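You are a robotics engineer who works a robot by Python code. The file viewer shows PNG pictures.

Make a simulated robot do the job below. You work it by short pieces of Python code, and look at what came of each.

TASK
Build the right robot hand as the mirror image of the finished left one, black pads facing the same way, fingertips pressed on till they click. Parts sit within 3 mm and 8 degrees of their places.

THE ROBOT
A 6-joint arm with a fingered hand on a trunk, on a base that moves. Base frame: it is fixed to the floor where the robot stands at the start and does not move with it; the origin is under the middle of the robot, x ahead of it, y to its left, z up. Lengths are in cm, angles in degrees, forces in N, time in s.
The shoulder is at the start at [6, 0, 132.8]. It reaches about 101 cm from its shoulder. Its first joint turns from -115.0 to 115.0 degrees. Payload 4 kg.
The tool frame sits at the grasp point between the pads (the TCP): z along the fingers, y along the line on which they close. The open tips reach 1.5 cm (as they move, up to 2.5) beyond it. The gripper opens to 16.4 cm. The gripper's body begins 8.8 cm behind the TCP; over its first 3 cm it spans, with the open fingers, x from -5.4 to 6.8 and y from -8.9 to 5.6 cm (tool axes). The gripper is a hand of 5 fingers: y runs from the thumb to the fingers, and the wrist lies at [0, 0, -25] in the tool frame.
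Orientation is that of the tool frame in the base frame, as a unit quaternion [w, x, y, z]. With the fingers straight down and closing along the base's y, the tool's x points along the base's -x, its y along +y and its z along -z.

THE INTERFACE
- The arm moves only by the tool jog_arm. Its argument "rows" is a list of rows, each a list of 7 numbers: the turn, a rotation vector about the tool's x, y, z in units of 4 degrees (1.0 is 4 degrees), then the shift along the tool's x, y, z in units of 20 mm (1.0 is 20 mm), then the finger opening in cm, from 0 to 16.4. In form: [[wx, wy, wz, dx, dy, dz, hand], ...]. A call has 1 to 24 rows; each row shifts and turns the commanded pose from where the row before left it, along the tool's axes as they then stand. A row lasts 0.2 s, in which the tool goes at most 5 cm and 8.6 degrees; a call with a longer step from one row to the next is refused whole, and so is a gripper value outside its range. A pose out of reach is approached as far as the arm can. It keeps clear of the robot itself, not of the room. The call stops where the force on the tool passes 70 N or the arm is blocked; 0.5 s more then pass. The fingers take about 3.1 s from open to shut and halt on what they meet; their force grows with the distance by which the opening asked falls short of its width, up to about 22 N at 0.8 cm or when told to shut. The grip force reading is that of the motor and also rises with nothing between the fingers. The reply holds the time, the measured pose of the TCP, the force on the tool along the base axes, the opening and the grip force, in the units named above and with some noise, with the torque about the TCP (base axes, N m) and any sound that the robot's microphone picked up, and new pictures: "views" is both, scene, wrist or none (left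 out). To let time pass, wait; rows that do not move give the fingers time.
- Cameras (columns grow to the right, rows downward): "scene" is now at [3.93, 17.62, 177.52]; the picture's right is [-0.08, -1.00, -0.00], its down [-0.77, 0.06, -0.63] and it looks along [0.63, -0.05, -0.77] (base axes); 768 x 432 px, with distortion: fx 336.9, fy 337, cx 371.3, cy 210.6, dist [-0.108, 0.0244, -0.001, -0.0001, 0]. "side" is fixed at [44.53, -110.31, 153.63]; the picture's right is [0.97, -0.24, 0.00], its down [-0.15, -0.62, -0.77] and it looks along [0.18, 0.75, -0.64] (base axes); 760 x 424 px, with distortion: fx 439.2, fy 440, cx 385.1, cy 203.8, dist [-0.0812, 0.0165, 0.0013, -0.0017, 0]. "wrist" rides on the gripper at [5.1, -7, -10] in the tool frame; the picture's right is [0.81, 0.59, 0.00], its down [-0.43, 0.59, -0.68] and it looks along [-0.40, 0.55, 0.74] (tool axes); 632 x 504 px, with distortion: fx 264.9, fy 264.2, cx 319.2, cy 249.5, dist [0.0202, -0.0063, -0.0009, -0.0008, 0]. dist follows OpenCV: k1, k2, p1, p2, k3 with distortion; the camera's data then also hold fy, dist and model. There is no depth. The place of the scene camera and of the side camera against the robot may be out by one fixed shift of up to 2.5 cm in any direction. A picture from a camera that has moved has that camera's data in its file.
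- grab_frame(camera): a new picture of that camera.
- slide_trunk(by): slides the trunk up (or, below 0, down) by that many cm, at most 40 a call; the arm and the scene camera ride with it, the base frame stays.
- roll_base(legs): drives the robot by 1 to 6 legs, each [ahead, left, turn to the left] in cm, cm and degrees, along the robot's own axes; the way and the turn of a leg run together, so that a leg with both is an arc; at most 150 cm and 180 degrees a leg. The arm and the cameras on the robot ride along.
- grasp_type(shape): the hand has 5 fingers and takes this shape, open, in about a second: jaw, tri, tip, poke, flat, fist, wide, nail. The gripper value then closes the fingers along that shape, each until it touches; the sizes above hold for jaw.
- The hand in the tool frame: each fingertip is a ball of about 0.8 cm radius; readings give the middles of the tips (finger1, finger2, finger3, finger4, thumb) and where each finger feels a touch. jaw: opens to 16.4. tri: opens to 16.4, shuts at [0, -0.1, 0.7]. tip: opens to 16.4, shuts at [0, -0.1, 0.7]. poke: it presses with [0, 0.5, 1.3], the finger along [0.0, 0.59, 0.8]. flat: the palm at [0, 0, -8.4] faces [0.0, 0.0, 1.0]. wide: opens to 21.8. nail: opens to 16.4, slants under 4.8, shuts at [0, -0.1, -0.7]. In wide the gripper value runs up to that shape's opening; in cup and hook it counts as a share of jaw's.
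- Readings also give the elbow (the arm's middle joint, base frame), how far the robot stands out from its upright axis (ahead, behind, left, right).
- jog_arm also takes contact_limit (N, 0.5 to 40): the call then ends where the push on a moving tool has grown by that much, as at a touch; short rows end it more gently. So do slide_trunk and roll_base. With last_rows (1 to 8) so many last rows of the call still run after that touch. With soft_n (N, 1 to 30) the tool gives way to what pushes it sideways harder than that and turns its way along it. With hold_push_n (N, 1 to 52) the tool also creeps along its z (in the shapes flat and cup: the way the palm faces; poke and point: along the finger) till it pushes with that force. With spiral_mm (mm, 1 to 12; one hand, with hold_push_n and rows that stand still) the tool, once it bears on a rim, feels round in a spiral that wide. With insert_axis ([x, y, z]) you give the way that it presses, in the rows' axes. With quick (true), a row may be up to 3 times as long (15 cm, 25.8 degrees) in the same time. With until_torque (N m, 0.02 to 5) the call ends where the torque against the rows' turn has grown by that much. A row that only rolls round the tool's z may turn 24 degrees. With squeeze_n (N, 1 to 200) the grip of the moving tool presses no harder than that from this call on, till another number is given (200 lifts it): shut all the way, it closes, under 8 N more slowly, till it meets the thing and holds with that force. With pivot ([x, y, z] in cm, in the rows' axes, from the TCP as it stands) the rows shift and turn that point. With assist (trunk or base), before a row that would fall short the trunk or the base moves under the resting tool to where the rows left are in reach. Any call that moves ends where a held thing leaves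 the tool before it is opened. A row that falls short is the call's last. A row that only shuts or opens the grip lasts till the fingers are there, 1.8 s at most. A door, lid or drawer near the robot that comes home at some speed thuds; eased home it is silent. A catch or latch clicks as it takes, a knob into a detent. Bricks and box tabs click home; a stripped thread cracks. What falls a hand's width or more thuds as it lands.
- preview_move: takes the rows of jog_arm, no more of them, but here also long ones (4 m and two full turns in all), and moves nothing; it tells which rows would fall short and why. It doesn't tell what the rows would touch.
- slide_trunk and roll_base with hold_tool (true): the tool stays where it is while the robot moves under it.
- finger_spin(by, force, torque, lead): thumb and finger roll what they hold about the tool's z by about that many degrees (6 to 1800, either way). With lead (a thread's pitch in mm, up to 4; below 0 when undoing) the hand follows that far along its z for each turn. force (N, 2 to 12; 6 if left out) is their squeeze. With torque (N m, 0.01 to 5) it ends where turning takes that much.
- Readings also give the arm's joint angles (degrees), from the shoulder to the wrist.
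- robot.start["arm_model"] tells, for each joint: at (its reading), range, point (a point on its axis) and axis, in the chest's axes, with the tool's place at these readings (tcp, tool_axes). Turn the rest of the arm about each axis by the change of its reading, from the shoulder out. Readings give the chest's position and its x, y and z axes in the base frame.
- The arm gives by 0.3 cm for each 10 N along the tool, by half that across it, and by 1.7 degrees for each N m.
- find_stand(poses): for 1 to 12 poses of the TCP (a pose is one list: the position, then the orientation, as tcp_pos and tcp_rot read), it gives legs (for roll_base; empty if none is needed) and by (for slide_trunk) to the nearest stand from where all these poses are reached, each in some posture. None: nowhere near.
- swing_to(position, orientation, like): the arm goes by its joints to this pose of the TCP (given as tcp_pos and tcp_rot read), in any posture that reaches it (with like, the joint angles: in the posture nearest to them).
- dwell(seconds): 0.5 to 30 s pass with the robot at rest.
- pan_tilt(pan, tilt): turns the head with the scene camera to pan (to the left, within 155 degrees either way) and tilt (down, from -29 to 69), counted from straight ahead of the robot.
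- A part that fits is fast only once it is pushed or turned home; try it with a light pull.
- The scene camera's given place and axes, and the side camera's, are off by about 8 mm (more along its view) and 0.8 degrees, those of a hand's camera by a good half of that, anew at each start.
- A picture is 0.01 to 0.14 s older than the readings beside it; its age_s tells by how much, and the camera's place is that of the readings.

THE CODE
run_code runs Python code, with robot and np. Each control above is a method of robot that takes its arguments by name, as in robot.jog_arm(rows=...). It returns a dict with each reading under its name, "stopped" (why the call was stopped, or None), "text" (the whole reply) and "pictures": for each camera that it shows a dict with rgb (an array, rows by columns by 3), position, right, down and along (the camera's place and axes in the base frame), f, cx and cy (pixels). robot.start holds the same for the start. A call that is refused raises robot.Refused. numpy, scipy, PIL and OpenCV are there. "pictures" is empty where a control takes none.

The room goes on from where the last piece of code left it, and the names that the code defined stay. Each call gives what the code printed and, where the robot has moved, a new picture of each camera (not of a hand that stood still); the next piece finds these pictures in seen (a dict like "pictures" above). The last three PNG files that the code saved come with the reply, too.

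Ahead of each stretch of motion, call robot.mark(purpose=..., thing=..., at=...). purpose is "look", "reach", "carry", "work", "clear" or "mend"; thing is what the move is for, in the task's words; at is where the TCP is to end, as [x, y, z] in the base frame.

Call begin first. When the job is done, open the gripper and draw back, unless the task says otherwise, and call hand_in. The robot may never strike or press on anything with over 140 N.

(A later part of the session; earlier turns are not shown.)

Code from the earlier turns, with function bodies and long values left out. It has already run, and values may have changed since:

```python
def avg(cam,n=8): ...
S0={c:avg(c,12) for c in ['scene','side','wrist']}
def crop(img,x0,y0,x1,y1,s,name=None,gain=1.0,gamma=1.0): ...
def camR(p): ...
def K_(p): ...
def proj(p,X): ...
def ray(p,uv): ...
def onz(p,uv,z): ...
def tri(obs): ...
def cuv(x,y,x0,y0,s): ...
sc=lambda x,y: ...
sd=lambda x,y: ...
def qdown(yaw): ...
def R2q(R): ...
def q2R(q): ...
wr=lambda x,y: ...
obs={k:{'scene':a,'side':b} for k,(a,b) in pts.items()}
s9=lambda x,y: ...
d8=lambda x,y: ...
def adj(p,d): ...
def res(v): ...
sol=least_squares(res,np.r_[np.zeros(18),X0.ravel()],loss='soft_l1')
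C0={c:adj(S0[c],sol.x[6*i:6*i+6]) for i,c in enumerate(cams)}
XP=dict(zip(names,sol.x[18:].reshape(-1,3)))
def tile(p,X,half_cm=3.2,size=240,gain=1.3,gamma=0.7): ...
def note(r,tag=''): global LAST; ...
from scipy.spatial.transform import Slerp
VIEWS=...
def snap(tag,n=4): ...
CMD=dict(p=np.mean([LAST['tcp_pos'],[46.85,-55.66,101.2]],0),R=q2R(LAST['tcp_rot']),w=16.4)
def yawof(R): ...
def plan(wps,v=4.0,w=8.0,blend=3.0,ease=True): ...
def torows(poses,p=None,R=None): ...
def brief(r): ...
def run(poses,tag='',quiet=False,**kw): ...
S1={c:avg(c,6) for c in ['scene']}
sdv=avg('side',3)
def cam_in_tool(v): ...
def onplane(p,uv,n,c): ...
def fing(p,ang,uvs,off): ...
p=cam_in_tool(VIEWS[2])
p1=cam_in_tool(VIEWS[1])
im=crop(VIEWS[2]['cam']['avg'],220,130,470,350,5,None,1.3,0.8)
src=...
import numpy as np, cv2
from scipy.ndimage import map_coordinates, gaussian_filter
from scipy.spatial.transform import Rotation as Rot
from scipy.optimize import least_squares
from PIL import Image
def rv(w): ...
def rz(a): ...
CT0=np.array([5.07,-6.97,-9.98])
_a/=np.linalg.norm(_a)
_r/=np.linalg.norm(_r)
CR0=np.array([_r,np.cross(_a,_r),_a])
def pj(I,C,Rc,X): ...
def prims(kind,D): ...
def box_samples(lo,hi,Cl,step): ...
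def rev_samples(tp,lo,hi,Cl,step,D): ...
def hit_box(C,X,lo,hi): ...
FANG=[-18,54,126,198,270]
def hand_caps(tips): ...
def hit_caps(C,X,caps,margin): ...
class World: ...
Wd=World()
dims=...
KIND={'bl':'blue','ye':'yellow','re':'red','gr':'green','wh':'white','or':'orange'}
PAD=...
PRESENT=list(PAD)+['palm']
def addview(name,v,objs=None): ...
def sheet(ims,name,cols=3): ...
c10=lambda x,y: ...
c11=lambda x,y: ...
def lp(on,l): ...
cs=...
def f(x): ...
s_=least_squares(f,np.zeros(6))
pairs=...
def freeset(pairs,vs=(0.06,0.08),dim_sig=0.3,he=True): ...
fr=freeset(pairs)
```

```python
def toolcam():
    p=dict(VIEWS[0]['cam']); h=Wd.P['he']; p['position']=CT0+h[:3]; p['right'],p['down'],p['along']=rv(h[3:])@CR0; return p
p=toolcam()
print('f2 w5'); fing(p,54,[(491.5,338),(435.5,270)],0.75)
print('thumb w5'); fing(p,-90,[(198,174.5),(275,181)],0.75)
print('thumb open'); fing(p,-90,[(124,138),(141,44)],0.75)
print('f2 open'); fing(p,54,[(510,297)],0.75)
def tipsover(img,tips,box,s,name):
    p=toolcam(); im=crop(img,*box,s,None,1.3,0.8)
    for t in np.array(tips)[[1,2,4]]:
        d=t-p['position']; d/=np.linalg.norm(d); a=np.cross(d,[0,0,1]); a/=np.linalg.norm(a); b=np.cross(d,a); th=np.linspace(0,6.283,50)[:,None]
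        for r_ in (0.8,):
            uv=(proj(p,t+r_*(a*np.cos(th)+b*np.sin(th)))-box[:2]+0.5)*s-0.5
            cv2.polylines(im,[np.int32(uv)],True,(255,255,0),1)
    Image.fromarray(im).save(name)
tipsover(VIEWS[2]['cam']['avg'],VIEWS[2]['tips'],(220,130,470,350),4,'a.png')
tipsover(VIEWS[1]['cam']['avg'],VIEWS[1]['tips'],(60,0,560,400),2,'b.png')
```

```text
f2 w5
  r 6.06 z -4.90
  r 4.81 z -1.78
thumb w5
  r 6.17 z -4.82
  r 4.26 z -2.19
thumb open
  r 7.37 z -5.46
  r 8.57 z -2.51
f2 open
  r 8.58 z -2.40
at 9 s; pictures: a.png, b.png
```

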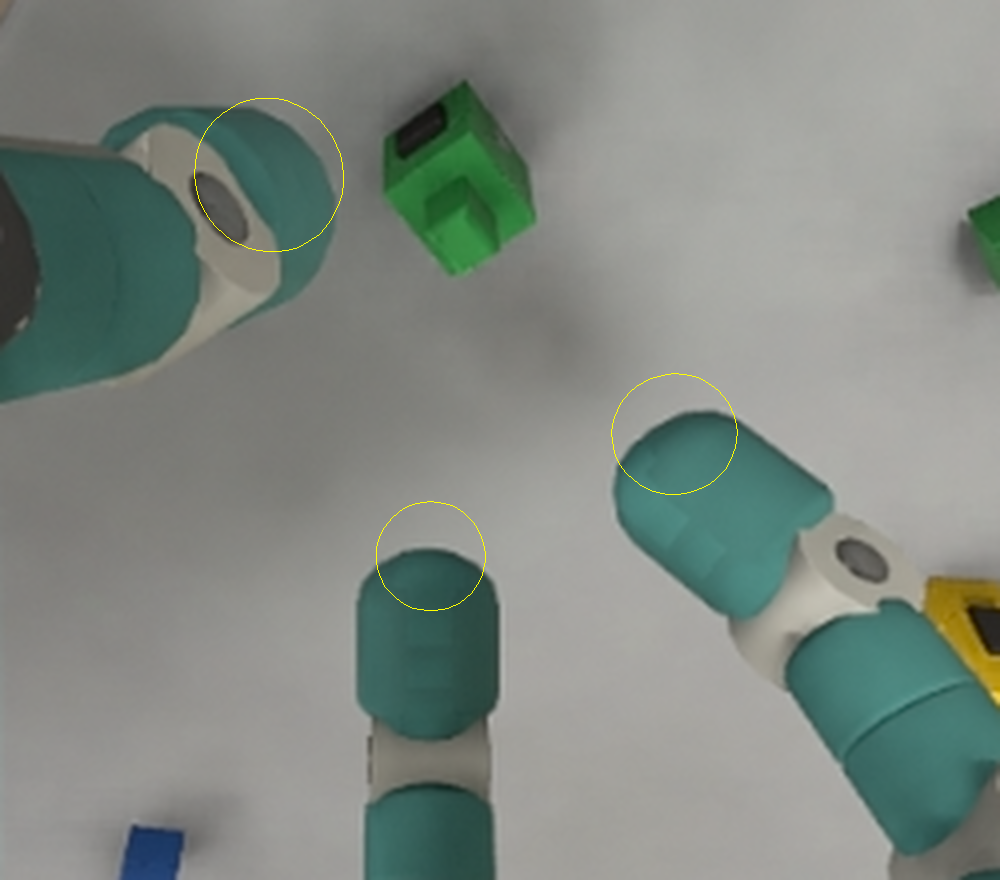

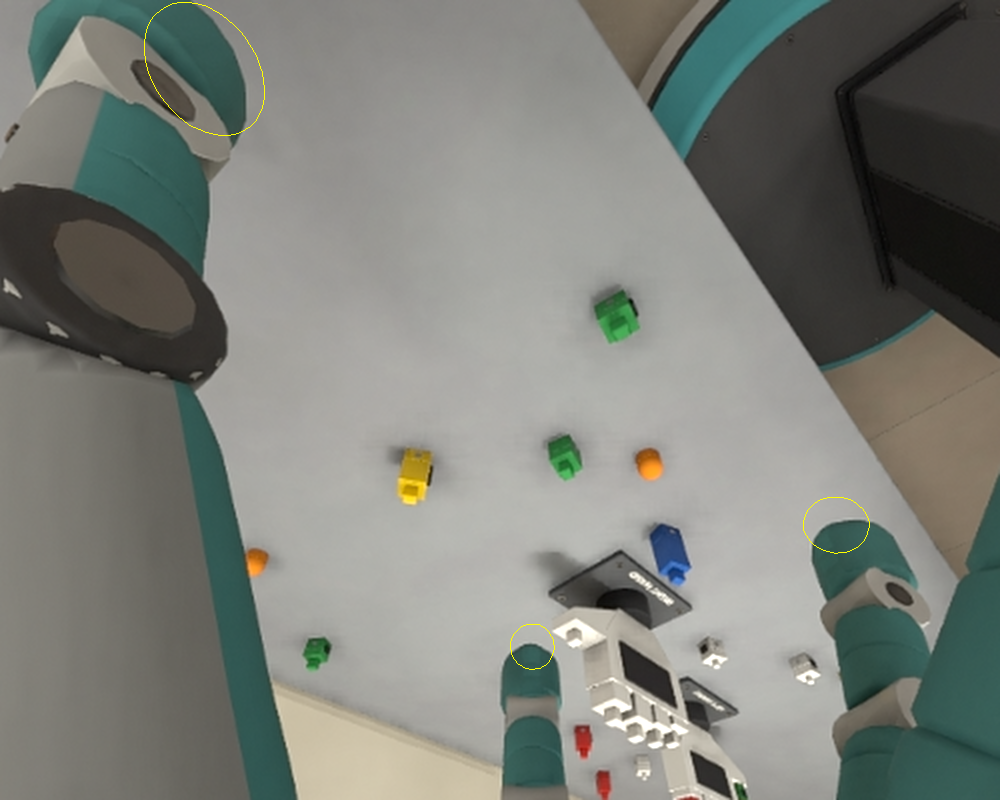

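```python
def addfixed(name,p,objs=None,wt=0.5):
    Wd.views[name]=dict(type='fixed',p=np.array(p['position'],float),R=camR(p).T,I=p,img=p['avg'].astype(np.float32),objs=list(objs or PRESENT),wt=wt); Wd.P['v.'+name]=np.zeros(6)
addfixed('s0',C0['side']); addfixed('h0',C0['scene'])
for n in ['s0','h0']: Wd.P['v.'+n][:3]=[0.5,0.25,-0.17]
p1=dict(S1['scene']); d=sol.x[:6]; p1=adj(p1,d); addfixed('h1',p1); Wd.P['v.h1'][:3]=[0.5,0.25,-0.17]
for o in ['redC','grC','whiteD','whiteE','orB','orC','redA','whiteA','redB','orD','orE']: Wd.P['o.'+o][:2]=XP[o][:2]+[0.5,0.25]
Wd.P['o.grC'][3]=152
fp=[(v,o) for v in ['s0','h0','h1'] for o in PRESENT if not(o=='redB' and v!='s0')]
fr={'v.'+v:(None,[1,1,1,.5,.5,.5]) for v in ['s0','h0','h1']}
Wd.fit(fp,fr,rads=(2,2,1.5),verbose=False)
dims['pdz1']=10.0; Wd.P['d.pdz1'][0]=10.0; Wd.P['d.plH'][0]=0.4
fr=freeset(pairs); fr.update({'o.'+o:(None,[1,1,0,0 if o[:2]=='or' else 20,0,0]) for o in PRESENT}); fr.update({'v.'+v:(None,[1,1,1,.5,.5,.5]) for v in ['s0','h0','h1']}); fr['d.plH']=(np.array([0.4]),0.02)
Wd.fit(pairs+fp,fr,rads=(2,1.5,1.2,1.2),verbose=False)
print('he',np.round(Wd.P['he'],2),'zt',Wd.P['zt'])
for o in PRESENT: print(o,np.round(Wd.P['o.'+o][[0,1,3]],2),end='; ')
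C,Rc=Wd.cam('s0'); print('side cam',C-S0['side']['position'],'scene',Wd.cam('h0')[0]-S0['scene']['position'],Wd.cam('h1')[0]-S1['scene']['position'])
def mk(img,box,s,X,name):
    im=crop(img,*box,s,None,1.3,0.75)
    for u in (pj(S0['side'],C,Rc,np.array(X))-box[:2]+0.5)*s-0.5: cv2.circle(im,(int(u[0]),int(u[1])),3,(255,0,255),-1)
    Image.fromarray(im).save(name)
v=VIEWS[2]; p,R=Wd.tool('w2'); a=np.radians(55.8); ax=np.array([np.sin(a),np.cos(a),0])
X=[p+R@t for t in v['tips']]+[p+R@[0,0,-25]-ax*k for k in range(0,7)]+[p+R@(CT0+Wd.P['he'][:3])]
mk(sdv['avg'],(255,155,365,330),7,X,'a.png')
v=VIEWS[0]; p,R=Wd.tool('w0'); a=np.radians(59.3); ax=np.array([np.sin(a),np.cos(a),0])
X=[p+R@t for t in v['tips']]+[p+R@[0,0,-25]-ax*k for k in range(0,7)]+[p+R@(CT0+Wd.P['he'][:3])]
mk(S0['side']['avg'],(125,0,280,215),6,X,'b.png')
```

```text
he [-0.65  0.13  0.09  0.15 -0.05 -0.1 ] zt [78.98511691]
blueA [ 51.88 -27.59 119.34]; blueB [ 57.72 -71.15 -55.2 ]; yelA [ 44.82   7.22 183.49]; yelB [ 63.57 -46.35 129.41]; redA [84.15 17.31 52.88]; redB [ 78.17   1.5  146.79]; redC [ 77.43 -14.73 -99.22]; grA [ 53.9  -40.61  83.02]; grB [ 45.59 -47.77 175.01]; grC [ 90.08 -33.81 152.83]; whiteA [76.39 15.59 54.63]; whiteB [ 48.56   0.81 189.4 ]; whiteC [ 55.62  -8.41 -56.97]; whiteD [ 86.1  -53.77  56.68]; whiteE [ 99.89 -51.35  85.19]; orA [ 49.25 -36.01   0.  ]; orB [ 83.17 -46.73   0.  ]; orC [ 91.21 -47.64   0.  ]; orD [ 81.17 -59.24   0.  ]; orE [ 92.52 -63.05   0.  ]; palm [ 59.57 -21.46 188.22]; side cam [-0.53461212  2.03066032  1.85687756] scene [-0.34308566  1.43349268 -0.15081836] [-0.42528731  1.55887946 -0.10963552]
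at 9 s; pictures: a.png, b.png
```

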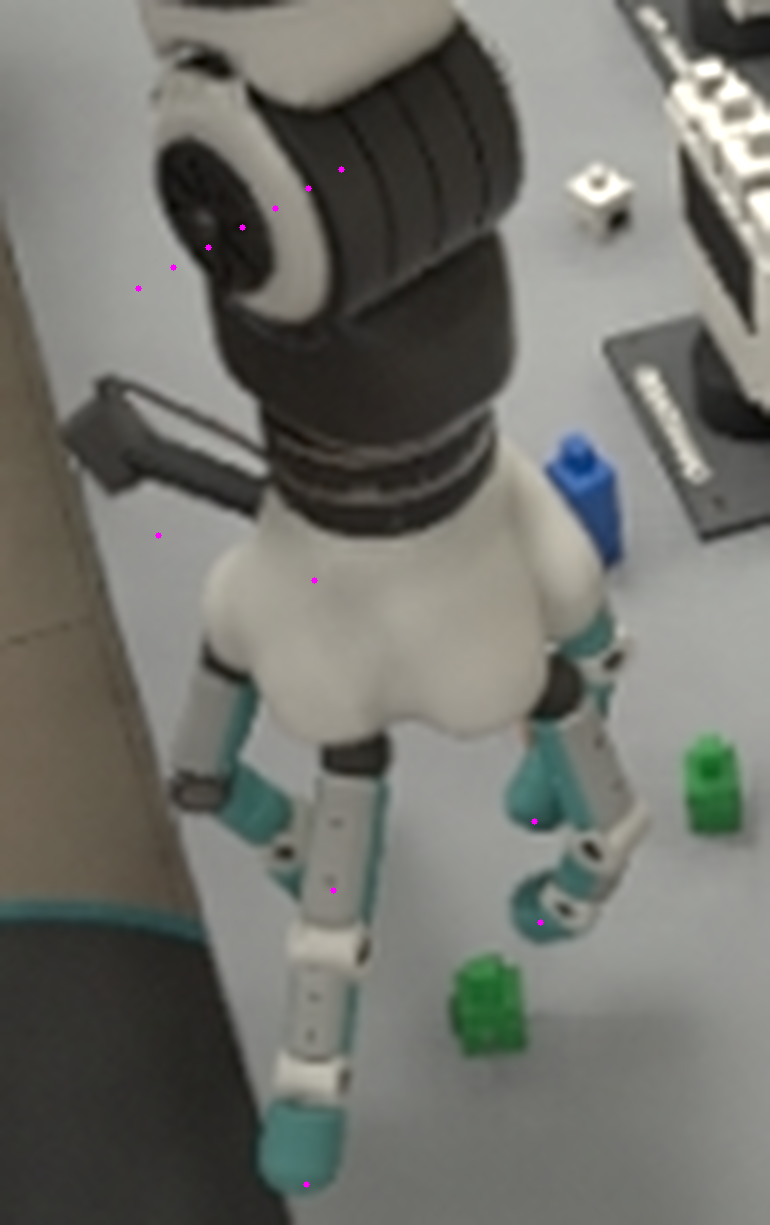

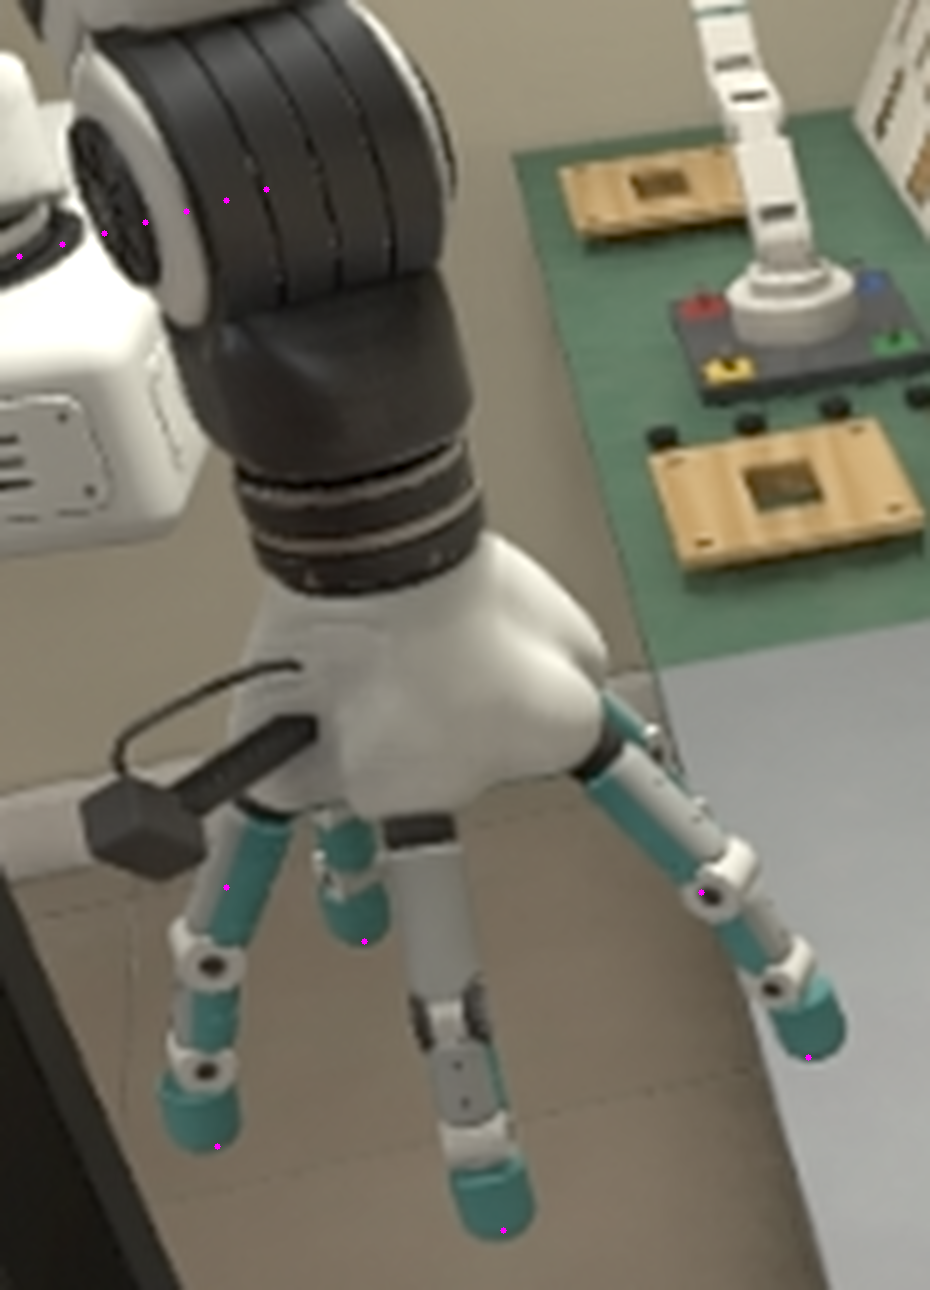

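```python
def shiftz(dz):
    Wd.P['he'][2]+=dz; Wd.P['zt'][0]-=dz
    for n,v in Wd.views.items():
        if v['type']!='wrist': Wd.P['v.'+n][2]-=dz
# outline points of the domes (picked from the enlarged pictures)
c4=lambda x,y:cuv(x,y,220,130,4); c2=lambda x,y:cuv(x,y,60,0,2)
ol=[(2,2,[c4(428,548),c4(375,570),c4(480,570),c4(358,605),c4(498,605)]),(2,1,[c4(700,411),c4(650,428),c4(616,480),c4(622,515),c4(735,418)]),(2,4,[c4(335,200),c4(300,135),c4(245,107),c4(320,265)]),
    (1,2,[c2(530,644),c2(508,657),c2(553,657)]),(1,1,[c2(850,520),c2(815,540),c2(885,528)]),(1,4,[c2(246,100),c2(228,40)])]
def f(x):
    p=toolcam(); p['position']=p['position']+[0,0,x[0]]; r=[]
    for vi,fi,uvs in ol:
        q=np.array(VIEWS[vi]['tips'][fi])-p['position']; d=ray(p,uvs); r+=list(np.sqrt(q@q-(d@q)**2)-x[1])
    return np.array(r)
s_=least_squares(f,[0.9,1.0]); print(s_.x,np.round(s_.fun,2))
shiftz(s_.x[0]); print(Wd.P['he'],Wd.P['zt'])
p=toolcam()
print('f2 w5'); fing(p,54,[(491.5,338),(435.5,270)],0.8)
print('thumb w5'); fing(p,-90,[(198,174.5),(275,181)],0.8)
print('thumb open'); fing(p,-90,[(124,138),(141,44)],0.8)
tipsover(VIEWS[2]['cam']['avg'],VIEWS[2]['tips'],(220,130,470,350),3,'a.png')
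print({k:round(float(x),2) for k,x in Wd.D().items()})
```

```text
[0.8592127  0.91232461] [-0.08  0.03 -0.04  0.11  0.03  0.03 -0.07 -0.05 -0.04  0.11 -0.09  0.06
  0.22 -0.18 -0.01  0.07 -0.06 -0.09 -0.06  0.1  -0.03  0.05]
[-0.65197686  0.12882101  0.95246474  0.14827139 -0.04654105 -0.09517616] [78.12590421]
f2 w5
  r 6.07 z -3.96
  r 4.82 z -0.84
thumb w5
  r 6.19 z -3.82
  r 4.27 z -1.21
thumb open
  r 7.40 z -4.46
  r 8.60 z -1.49
{'D': 1.97, 'W': 1.75, 'Hgreen': 2.03, 'Hred': 2.53, 'Hyellow': 3.45, 'Hblue': 4.28, 'Hwhite': 2.12, 'pD': 0.98, 'pW': 0.77, 'pH': 1.11, 'wD': 0.61, 'wH': 0.79, 'aT': 0.23, 'aW': 0.94, 'oD': 1.85, 'oH': 2.04, 'oR': 0.9, 'yT': 7.98, 'yI': 4.17, 'yM': 1.41, 'yR': -1.39, 'yL': -4.07, 'zT': 8.0, 'zI': 13.19, 'zM': 13.59, 'zR': 12.85, 'zL': 12.36, 'zP': 11.37, 'kD': 2.33, 'kW': 2.15, 'bD': 2.63, 'pdy': 0.0, 'pdW': 7.48, 'pdz0': 5.98, 'pdz1': 10.61, 'plx': 0.0, 'ply': -0.02, 'plD': 9.05, 'plW': 12.05, 'plH': 0.37, 'a0green': 0.66, 'a1green': 1.38, 'a0red': 0.76, 'a1red': 1.94, 'a0yellow': 0.95, 'a1yellow': 2.45, 'a0blue': 1.12, 'a1blue': 2.95, 'a0white': 0.62, 'a1white': 1.58}
at 9 s; pictures: a.png
```

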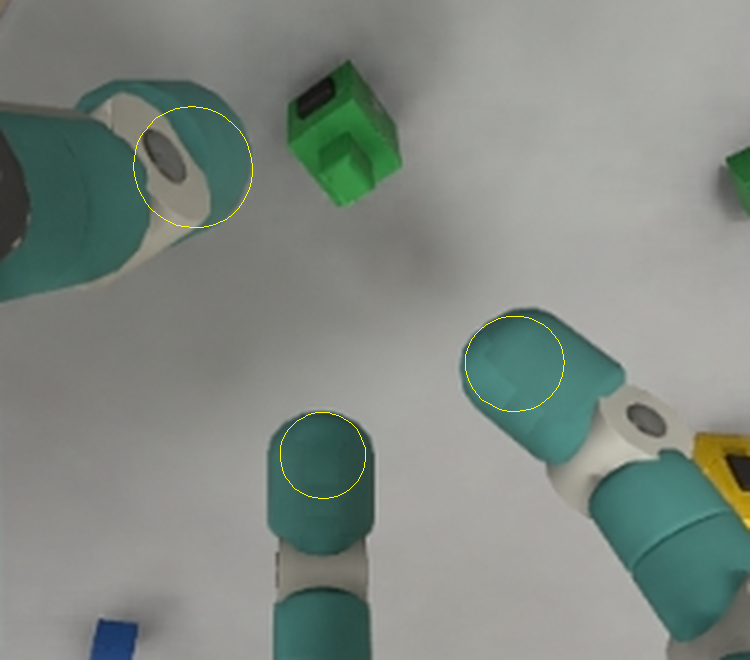

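```python
def hand_caps(tips):
    caps=[]
    for ang,t in zip(FANG,tips):
        u=np.array([np.cos(np.radians(ang)),np.sin(np.radians(ang)),0]); r=np.hypot(t[0],t[1]); z=np.array([0,0,1.]); k=[0.8,3.3,9,11.9]
        rd=np.interp(r,k,[2.2,4.5,8.6,10.5]); zd=np.interp(r,k,[-0.8,-1.05,-1.5,-2.8]); rp=np.interp(r,k,[4.9,6.15,7.4,8.2]); zp=np.interp(r,k,[-3.2,-3.85,-4.46,-5.2])
        pts=[u*4.3-z*9.0,u*rp+z*zp,u*rd+z*zd,u*r+z*t[2]]
        caps+=[(pts[0],pts[1],1.05),(pts[1],pts[2],0.95),(pts[2],pts[3],0.92)]
    return caps
def offset(vn):
    p,R=Wd.tool(vn); pc,Rc=Wd.views[vn]['cmd']; return p-pc, np.degrees(Rot.from_matrix(R@Rc.T).as_rotvec())
print(offset('w1'),offset('w2'))
GH=dict(green=1.2,white=1.25,red=1.5,yellow=2.0,blue=2.4,orange=1.0)
def grasp_pose(on,dyaw=180):
    t,R=Wd.pose(on); Rg=qdown(Wd.P['o.'+on][3]+dyaw); return t+Rg[:,1]*0.1+[0,0,GH[Wd.kind[on]]+0.7],Rg
def corrected(p,R,vn):
    dp,dr=offset(vn); return p-dp, rv(dr).T@R
pg,Rg=grasp_pose('grB'); print(pg,yawof(Rg)); pc,Rc_=corrected(pg,Rg,'w2')
robot.mark(purpose='reach',thing='green segment for the thumb',at=[round(float(x),1) for x in pg])
ps=plan([(pc+[0,0,3.0],Rc_,4.2),(pc,None,3.8)],v=2.0,blend=1.5)
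r=run(ps,'down grB')
v=snap('at grB'); addview('w3',v)
print(Wd.fit([('w3','grB'),('w3','grA'),('w3','orA')],{'v.w3':(np.zeros(6),[.1]*3+[.1]*3)},rads=(3,2,1.2),verbose=False),np.round(Wd.P['v.w3'],2),offset('w3'))
sheet([Wd.show('w3',['grB'],half=70,size=630),Wd.show('w3',['grA'],size=630)],'a.png',2)
```

```text
(array([-0.03668451,  0.07950958,  0.00552177]), array([-0.00420917,  0.07416008, -0.06682557])) (array([-0.04813928,  0.10207912,  0.09751252]), array([ 0.00938488,  0.22733586, -0.07717444]))
[ 45.69047168 -47.78281368  80.02590421] -4.986140058861903
t 10.6 tcp [45.62, -47.79, 79.99] d [-0.12  0.09  0.06] yaw -5.1 dR [ 0.17  0.22 -0.2 ] F [-0.5, -0.3, 0.5] w 4.01 g 0.0 stop None
   | joints allow a turn about the tool's z of: [220.0, -120.0]
[('w3', 'grB', 256, 0.8, 0.2), ('w3', 'grA', 51, 0.96, 0.15)] [ 0.   -0.02  0.08  0.   -0.04  0.04] (array([-0.08180856,  0.09814541,  0.15344122]), array([ 0.17091531,  0.12741901, -0.16034962]))
at 11 s; pictures: scene, wrist, side, a.png
```

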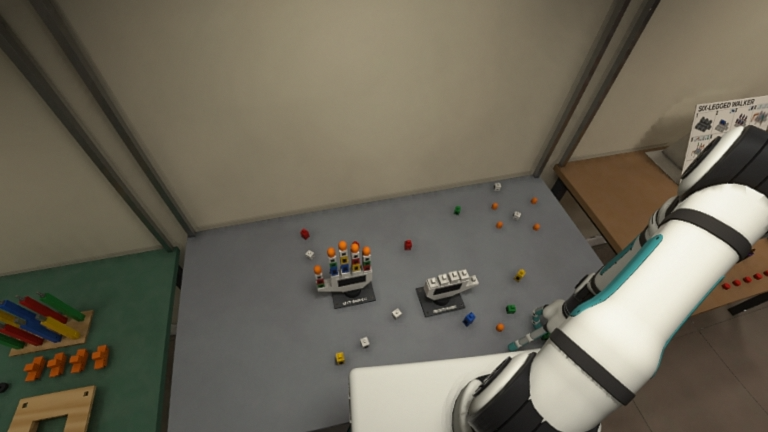

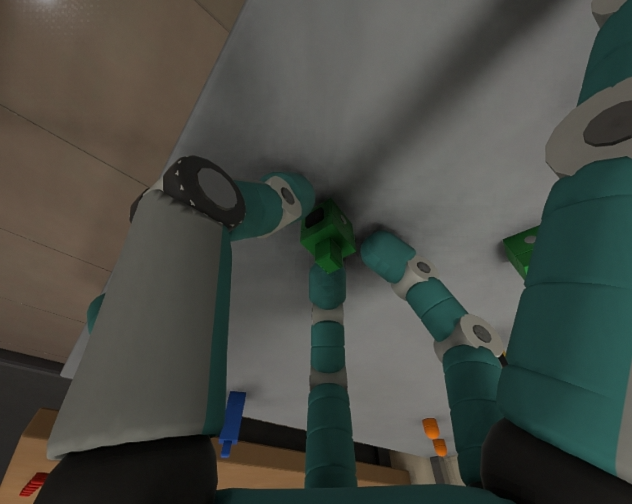

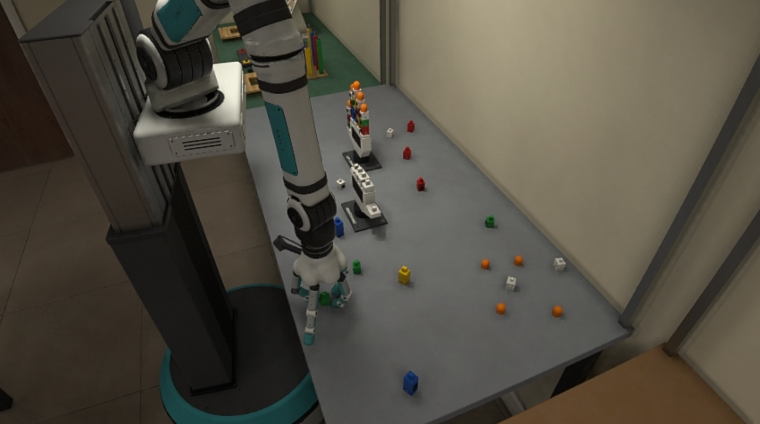

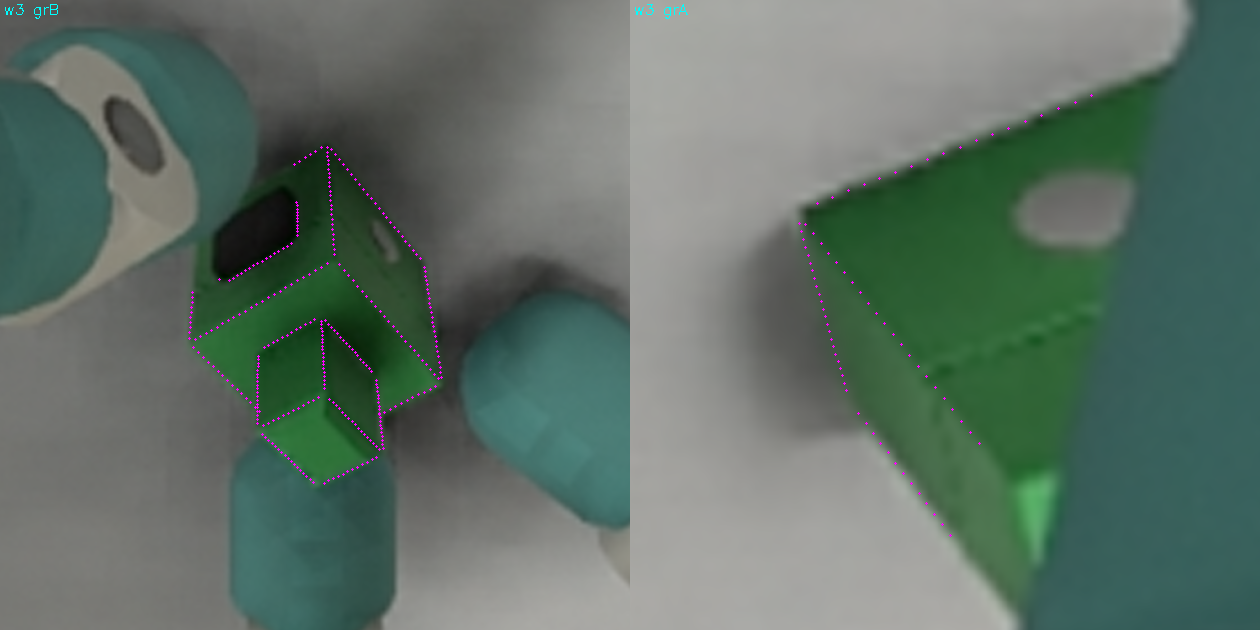

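```python
def grip(w,tag='',n=1,**kw):
    return run([(CMD['p'],CMD['R'],w)]*n,tag,**kw)
r=grip(0,'close',squeeze_n=12); print(r['fingertips'])
v=snap('closed grB')
def addheld(vn,v,on,hn):
    objs=[o for o in PRESENT if o!=on]+[hn]; addview(vn,v,objs)
def init_held(hn,on,vn):
    p,Rt=Wd.tool(vn); t,R=Wd.pose(on); F=np.diag([-1.,1,-1]); tl=F@Rt.T@(t-p); Rl=F@Rt.T@R
    yw=np.degrees(np.arctan2(Rl[1,0],Rl[0,0])); Wd.P['o.'+hn]=np.r_[tl,yw,0,0]; Wd.kind[hn]=Wd.kind[on]
addheld('w4',v,'grB','held1'); init_held('held1','grB','w3'); print(np.round(Wd.P['o.held1'],2))
m=Wd.P['o.held1'].copy(); print(Wd.coarse('w4','held1',0.4,(-6,-3,0,3,6),0.05))
Wd.fit([('w4','held1')],{'o.held1':(m,[.3,.3,.15,10,4,4])},rads=(3,2,1.5,1.2),margin=0.1); print(np.round(Wd.P['o.held1'],2),np.round(Wd.sd['o.held1'],2))
sheet([Wd.show('w4',['held1'],half=55,size=630),Wd.show('w4',['held1'],half=55,size=630,draw=False,gain=2)],'a.png',2)
```

```text
t 12.1 tcp [45.62, -47.78, 80.01] d [-0.12  0.1   0.08] yaw -5.1 dR [ 0.17  0.22 -0.2 ] F [0.0, 0.1, 0.5] w 2.33 g 12.2 stop None
   | mean force: [0.11, 0.1, 0.3]
   | touch: [-, [1.02, 0.97, 0.57], [-0.8, 1.12, 0.61], -, [-0.04, -1.2, 0.58]]
   | joints allow a turn about the tool's z of: [220.0, -120.0]
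[[10.37, -3.4, -0.34], [1.07, 1.55, 0.63], [-1.09, 1.61, 0.6], [-10.03, -3.19, -0.01], [0.05, -1.68, 0.58]]
[-0.000e+00 -7.000e-02 -1.960e+00 -8.992e+01  0.000e+00  0.000e+00]
(np.float64(3.49729149709382), [2.81, 3.12, 3.5, 3.45, 3.26])
   ('w4', 'held1', 214, 0.81, 0.25)
[-1.000e-02  6.000e-02 -1.880e+00 -8.864e+01  1.700e-01 -9.000e-02] [0.01 0.03 0.03 0.32 0.43 0.24]
at 12 s; pictures: scene, wrist, side, a.png
```

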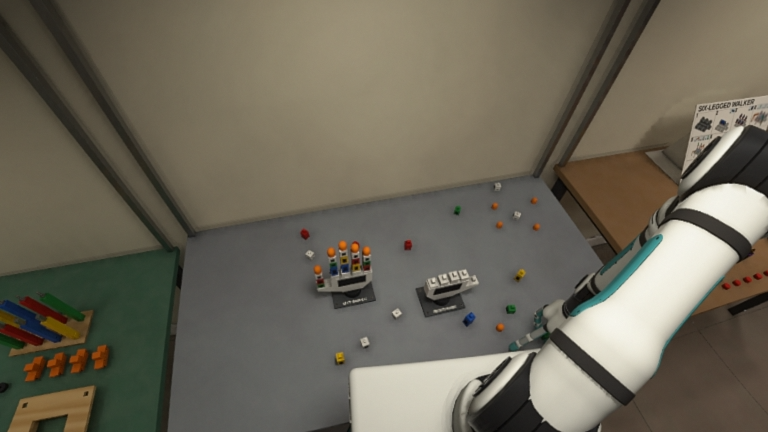

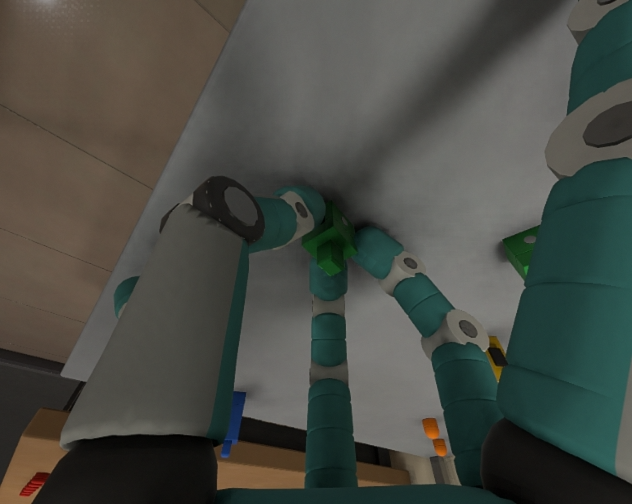

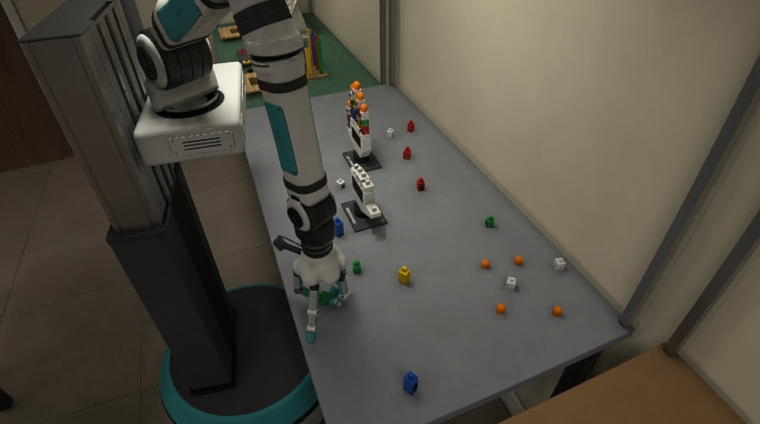

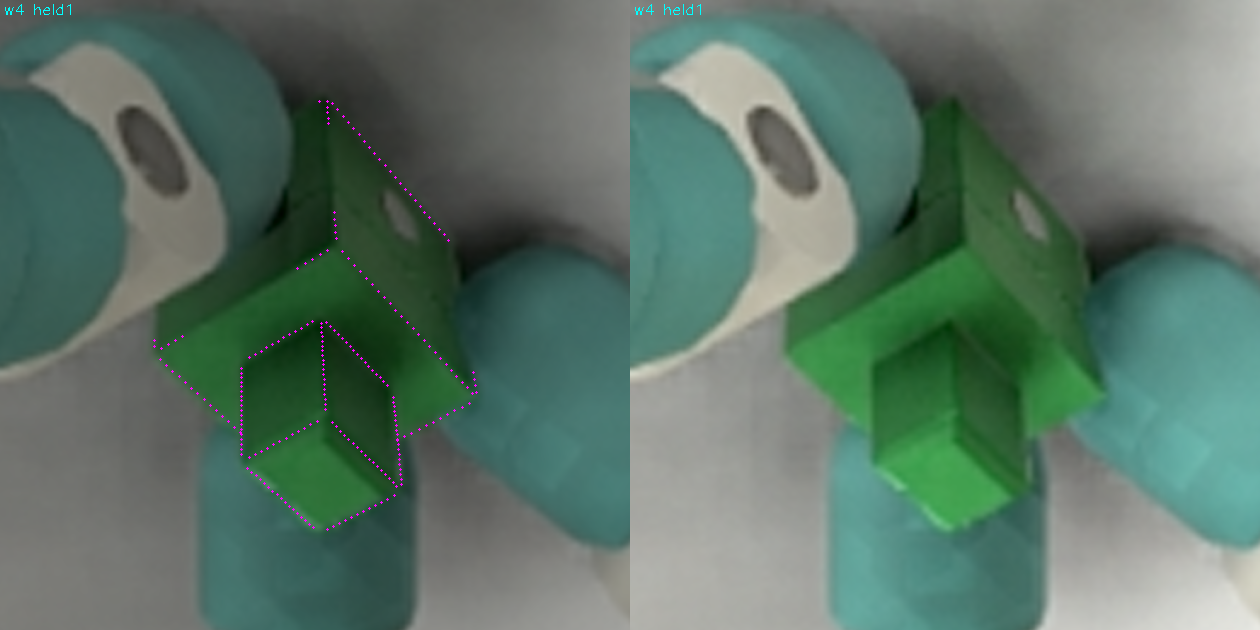

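```python
np.set_printoptions(suppress=True,linewidth=160)
PRESENT.remove('grB')
# left hand as obstacle
Wd.P['o.left']=np.array([64.0,3.3,0,188.2,0,0])
C,Rc=Wd.cam('w1')
def camdict(vn):
    C,Rc=Wd.cam(vn); p=dict(Wd.views[vn]['I']); p['position']=C; p['right'],p['down'],p['along']=Rc; return p
for k in ['Lmid','Lring','Llit']:
    X,e=tri([(camdict({'scene':'h0','side':'s0','wrist':'w0'}[c]),uv) for c,uv in obs[k].items()]); print(k,np.round(X,2))
    if k=='Lmid': Lm=X
    if k=='Lring': Lr=X
Wd.P['o.left'][:2]=(Lm+Lr)[:2]/2
SEQ=dict(T=['green','red','white','orange'],I=['blue','green','white','orange'],M=['blue','yellow','white','orange'],R=['yellow','red','white','orange'],L=['red','green','white','orange'])
def obstacles(exclude=()):
    D=Wd.D(); out=[]
    for o in PRESENT:
        if o in exclude: continue
        t,R=Wd.pose(o)
        for tp,lo,hi in prims(Wd.kind[o],D): out.append((o,t,R,lo,hi))
    t,R=Wd.pose('left'); M=np.array([1,-1,1])
    for tp,lo,hi in prims('palm',D): out.append(('left',t,R,np.minimum(lo*M,hi*M),np.maximum(lo*M,hi*M)))
    for f,s in SEQ.items():
        h=D['z'+f]+sum(D['H'+k] for k in s[:3])+D['oH']; out.append(('left',t,R,np.array([-1.1,-D['y'+f]-0.95,D['z'+f]]),np.array([1.2,-D['y'+f]+0.95,h])))
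    out.append(('table',np.array([0,0,Wd.P['zt'][0]]),np.eye(3),np.array([-200,-200,-5.]),np.array([200,200,0.])))
    out.append(('wall',np.array([WALL,-51.35,0]),rz(8.3),np.array([0,-200,0.]),np.array([50,200,250.])))
    return out
WALL=103.3
def tips_for(w):
    r=w/2+0.8; u=lambda a:np.array([np.cos(np.radians(a)),np.sin(np.radians(a)),0]); z=np.array([0,0,1.]); ro=11.9 if w>3 else 10.7; zo=-1.1 if w>3 else -0.1
    return [u(-18)*ro+z*zo,u(54)*r+z*.7,u(126)*r+z*.7,u(198)*ro+z*zo,u(270)*r+z*.7]
def hand_pts(w,held=None):
    P=[];Rr=[];N=[]
    caps=hand_caps(tips_for(max(w,2.2))); 
    for i,(a,b,r) in enumerate(caps):
        for s in np.linspace(0,1,6): P.append(a+(b-a)*s); Rr.append(r if not(i%3==2) else r-0.1*s); N.append('f%d.%d'%(i//3+1,i%3))
    for a in np.arange(0,360,30):
        for z,r0,r1 in [(-10.3,3.9,1.8),(-12.5,3.7,1.8),(-15,2.5,1.8)]: P.append([r0*np.cos(np.radians(a)),r0*np.sin(np.radians(a)),z]); Rr.append(r1); N.append('body')
    for z,r in [(-11.5,3),(-18,3.8),(-21,4.3),(-25,5.6)]: P.append([0,0,z]); Rr.append(r); N.append('wrist')
    for q,r in [((5.2,-7.2,-10.2),1.5),((6.1,-8.4,-11.6),2.1),((4,-5.5,-13),1.2)]: P.append(q); Rr.append(r); N.append('cam')
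    if held: P.append([0,0,GH[held]+0.7-1.0]); Rr.append(1.0); N.append('held')
    return np.array(P,float),np.array(Rr),N
def forearm(p,R):
    W=p+R@[0,0,-25]; S=np.array(LAST['chest position'])+np.array(LAST['chest axes']).T@[5.93,0.07,0]; d=W-S; L=np.linalg.norm(d); a,b=35.5,40.6
    if L>a+b-0.3: return None
    e=d/L; up=np.array([0,0,1.])-e*e[2]; up/=np.linalg.norm(up); x=(a*a-b*b+L*L)/(2*L); E=S+e*x+up*np.sqrt(a*a-x*x); return W,E
def clearance(poses,exclude=(),held=None,top=4,sub=2):
    ob=obstacles(exclude); res={}; PP=[]
    for i,ps in enumerate(poses):
        if i and sub>1:
            a=poses[i-1]
            for s in np.arange(1,sub)/sub: PP.append((i-1+s,a[0]+(ps[0]-a[0])*s,Slerp([0,1],Rot.from_matrix([a[1],ps[1]]))(s).as_matrix(),ps[2]))
        PP.append((i,)+tuple(ps))
    for i,p,R,w in PP:
        P,Rr,N=hand_pts(w,held); X=P@R.T+p; fa=forearm(p,R)
        if fa is not None: X=np.vstack([X]+[fa[0]+(fa[1]-fa[0])*s for s in np.linspace(0.1,1,10)]); Rr=np.r_[Rr,[5.]*10]; N=N+['arm']*10
        else: res['REACH']=(-1,'',i)
        for o,t,Ro,lo,hi in ob:
            l=(X-t)@Ro; q=np.maximum(lo-l,l-hi); d=np.linalg.norm(np.maximum(q,0),axis=1)+np.minimum(q.max(1),0)-Rr; j=d.argmin()
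            if d[j]<res.get(o,(99,))[0]: res[o]=(round(float(d[j]),2),N[j],i)
    return sorted(res.items(),key=lambda x:x[1][0])[:top]
def slot(f,z=None):
    D=Wd.D(); t,R=Wd.pose('palm'); return t+R@[0,D['y'+f],D['z'+f] if z is None else z]
pT=slot('T'); print(pT)
RP=qdown(Wd.P['o.palm'][3]-180)
hv=pT+[0,0,1.1+1.3+1.93]; dp,dr=offset('w3'); hv=hv-dp; p0=CMD['p']
ps=plan([(p0+[0,0,4],None,0),(p0*0.7+hv*0.3+[0,0,8.5],None,0),(hv+[0.2,-1.5,2.5],RP,0),(hv,None,0)],blend=4)
print(len(ps),clearance(ps[1:],held='green'),clearance([(hv-[0,0,2.4],RP,w) for w in (0,3.8)],sub=1))
```

```text
Lmid [ 63.95   4.55 102.67]
Lring [ 64.22   1.83 100.66]
Llit [64.65 -0.93 98.36]
[ 60.70633583 -29.3648544   86.13056759]
11 [('palm', (0.55, 'f2.2', 9)), ('table', (4.3, 'held', 0)), ('orA', (5.74, 'f1.2', 0)), ('grA', (6.64, 'f2.1', 0))] [('palm', (0.29, 'f3.2', 0)), ('blueA', (6.22, 'f5.2', 1)), ('grA', (7.36, 'f4.2', 0)), ('yelB', (8.24, 'f4.2', 0))]
at 12 s; pictures: none, as the robot has not moved
```

```python
robot.mark(purpose='carry',thing='green segment onto the thumb peg',at=[round(float(x),1) for x in pT+[0,0,1.9]])
r=run(ps,'carry'); v=snap('hover T'); addheld('w5',v,'grB','held1')
crop(v['cam']['avg'],250,100,580,330,4,'a.png',1.2,0.8)
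Wd.show('w5',['palm'],size=1000); Image.fromarray(Wd.show('w5',['palm','held1'],size=1100)).save('b.png')
```

```text
t 14.9 tcp [60.64, -29.5, 90.24] d [-0.15 -0.04 -0.07] yaw 8.3 dR [-0.34  0.14  0.06] F [0.2, -0.5, -0.1] w 2.31 g 12.1 stop None
   | touch: [-, [0.86, 1.0, 0.6], [-0.81, 1.08, 0.58], -, [0.02, -1.16, 0.64]]
   | joints allow a turn about the tool's z of: [200.0, -140.0]
at 15 s; pictures: scene, wrist, side, a.png, b.png
```

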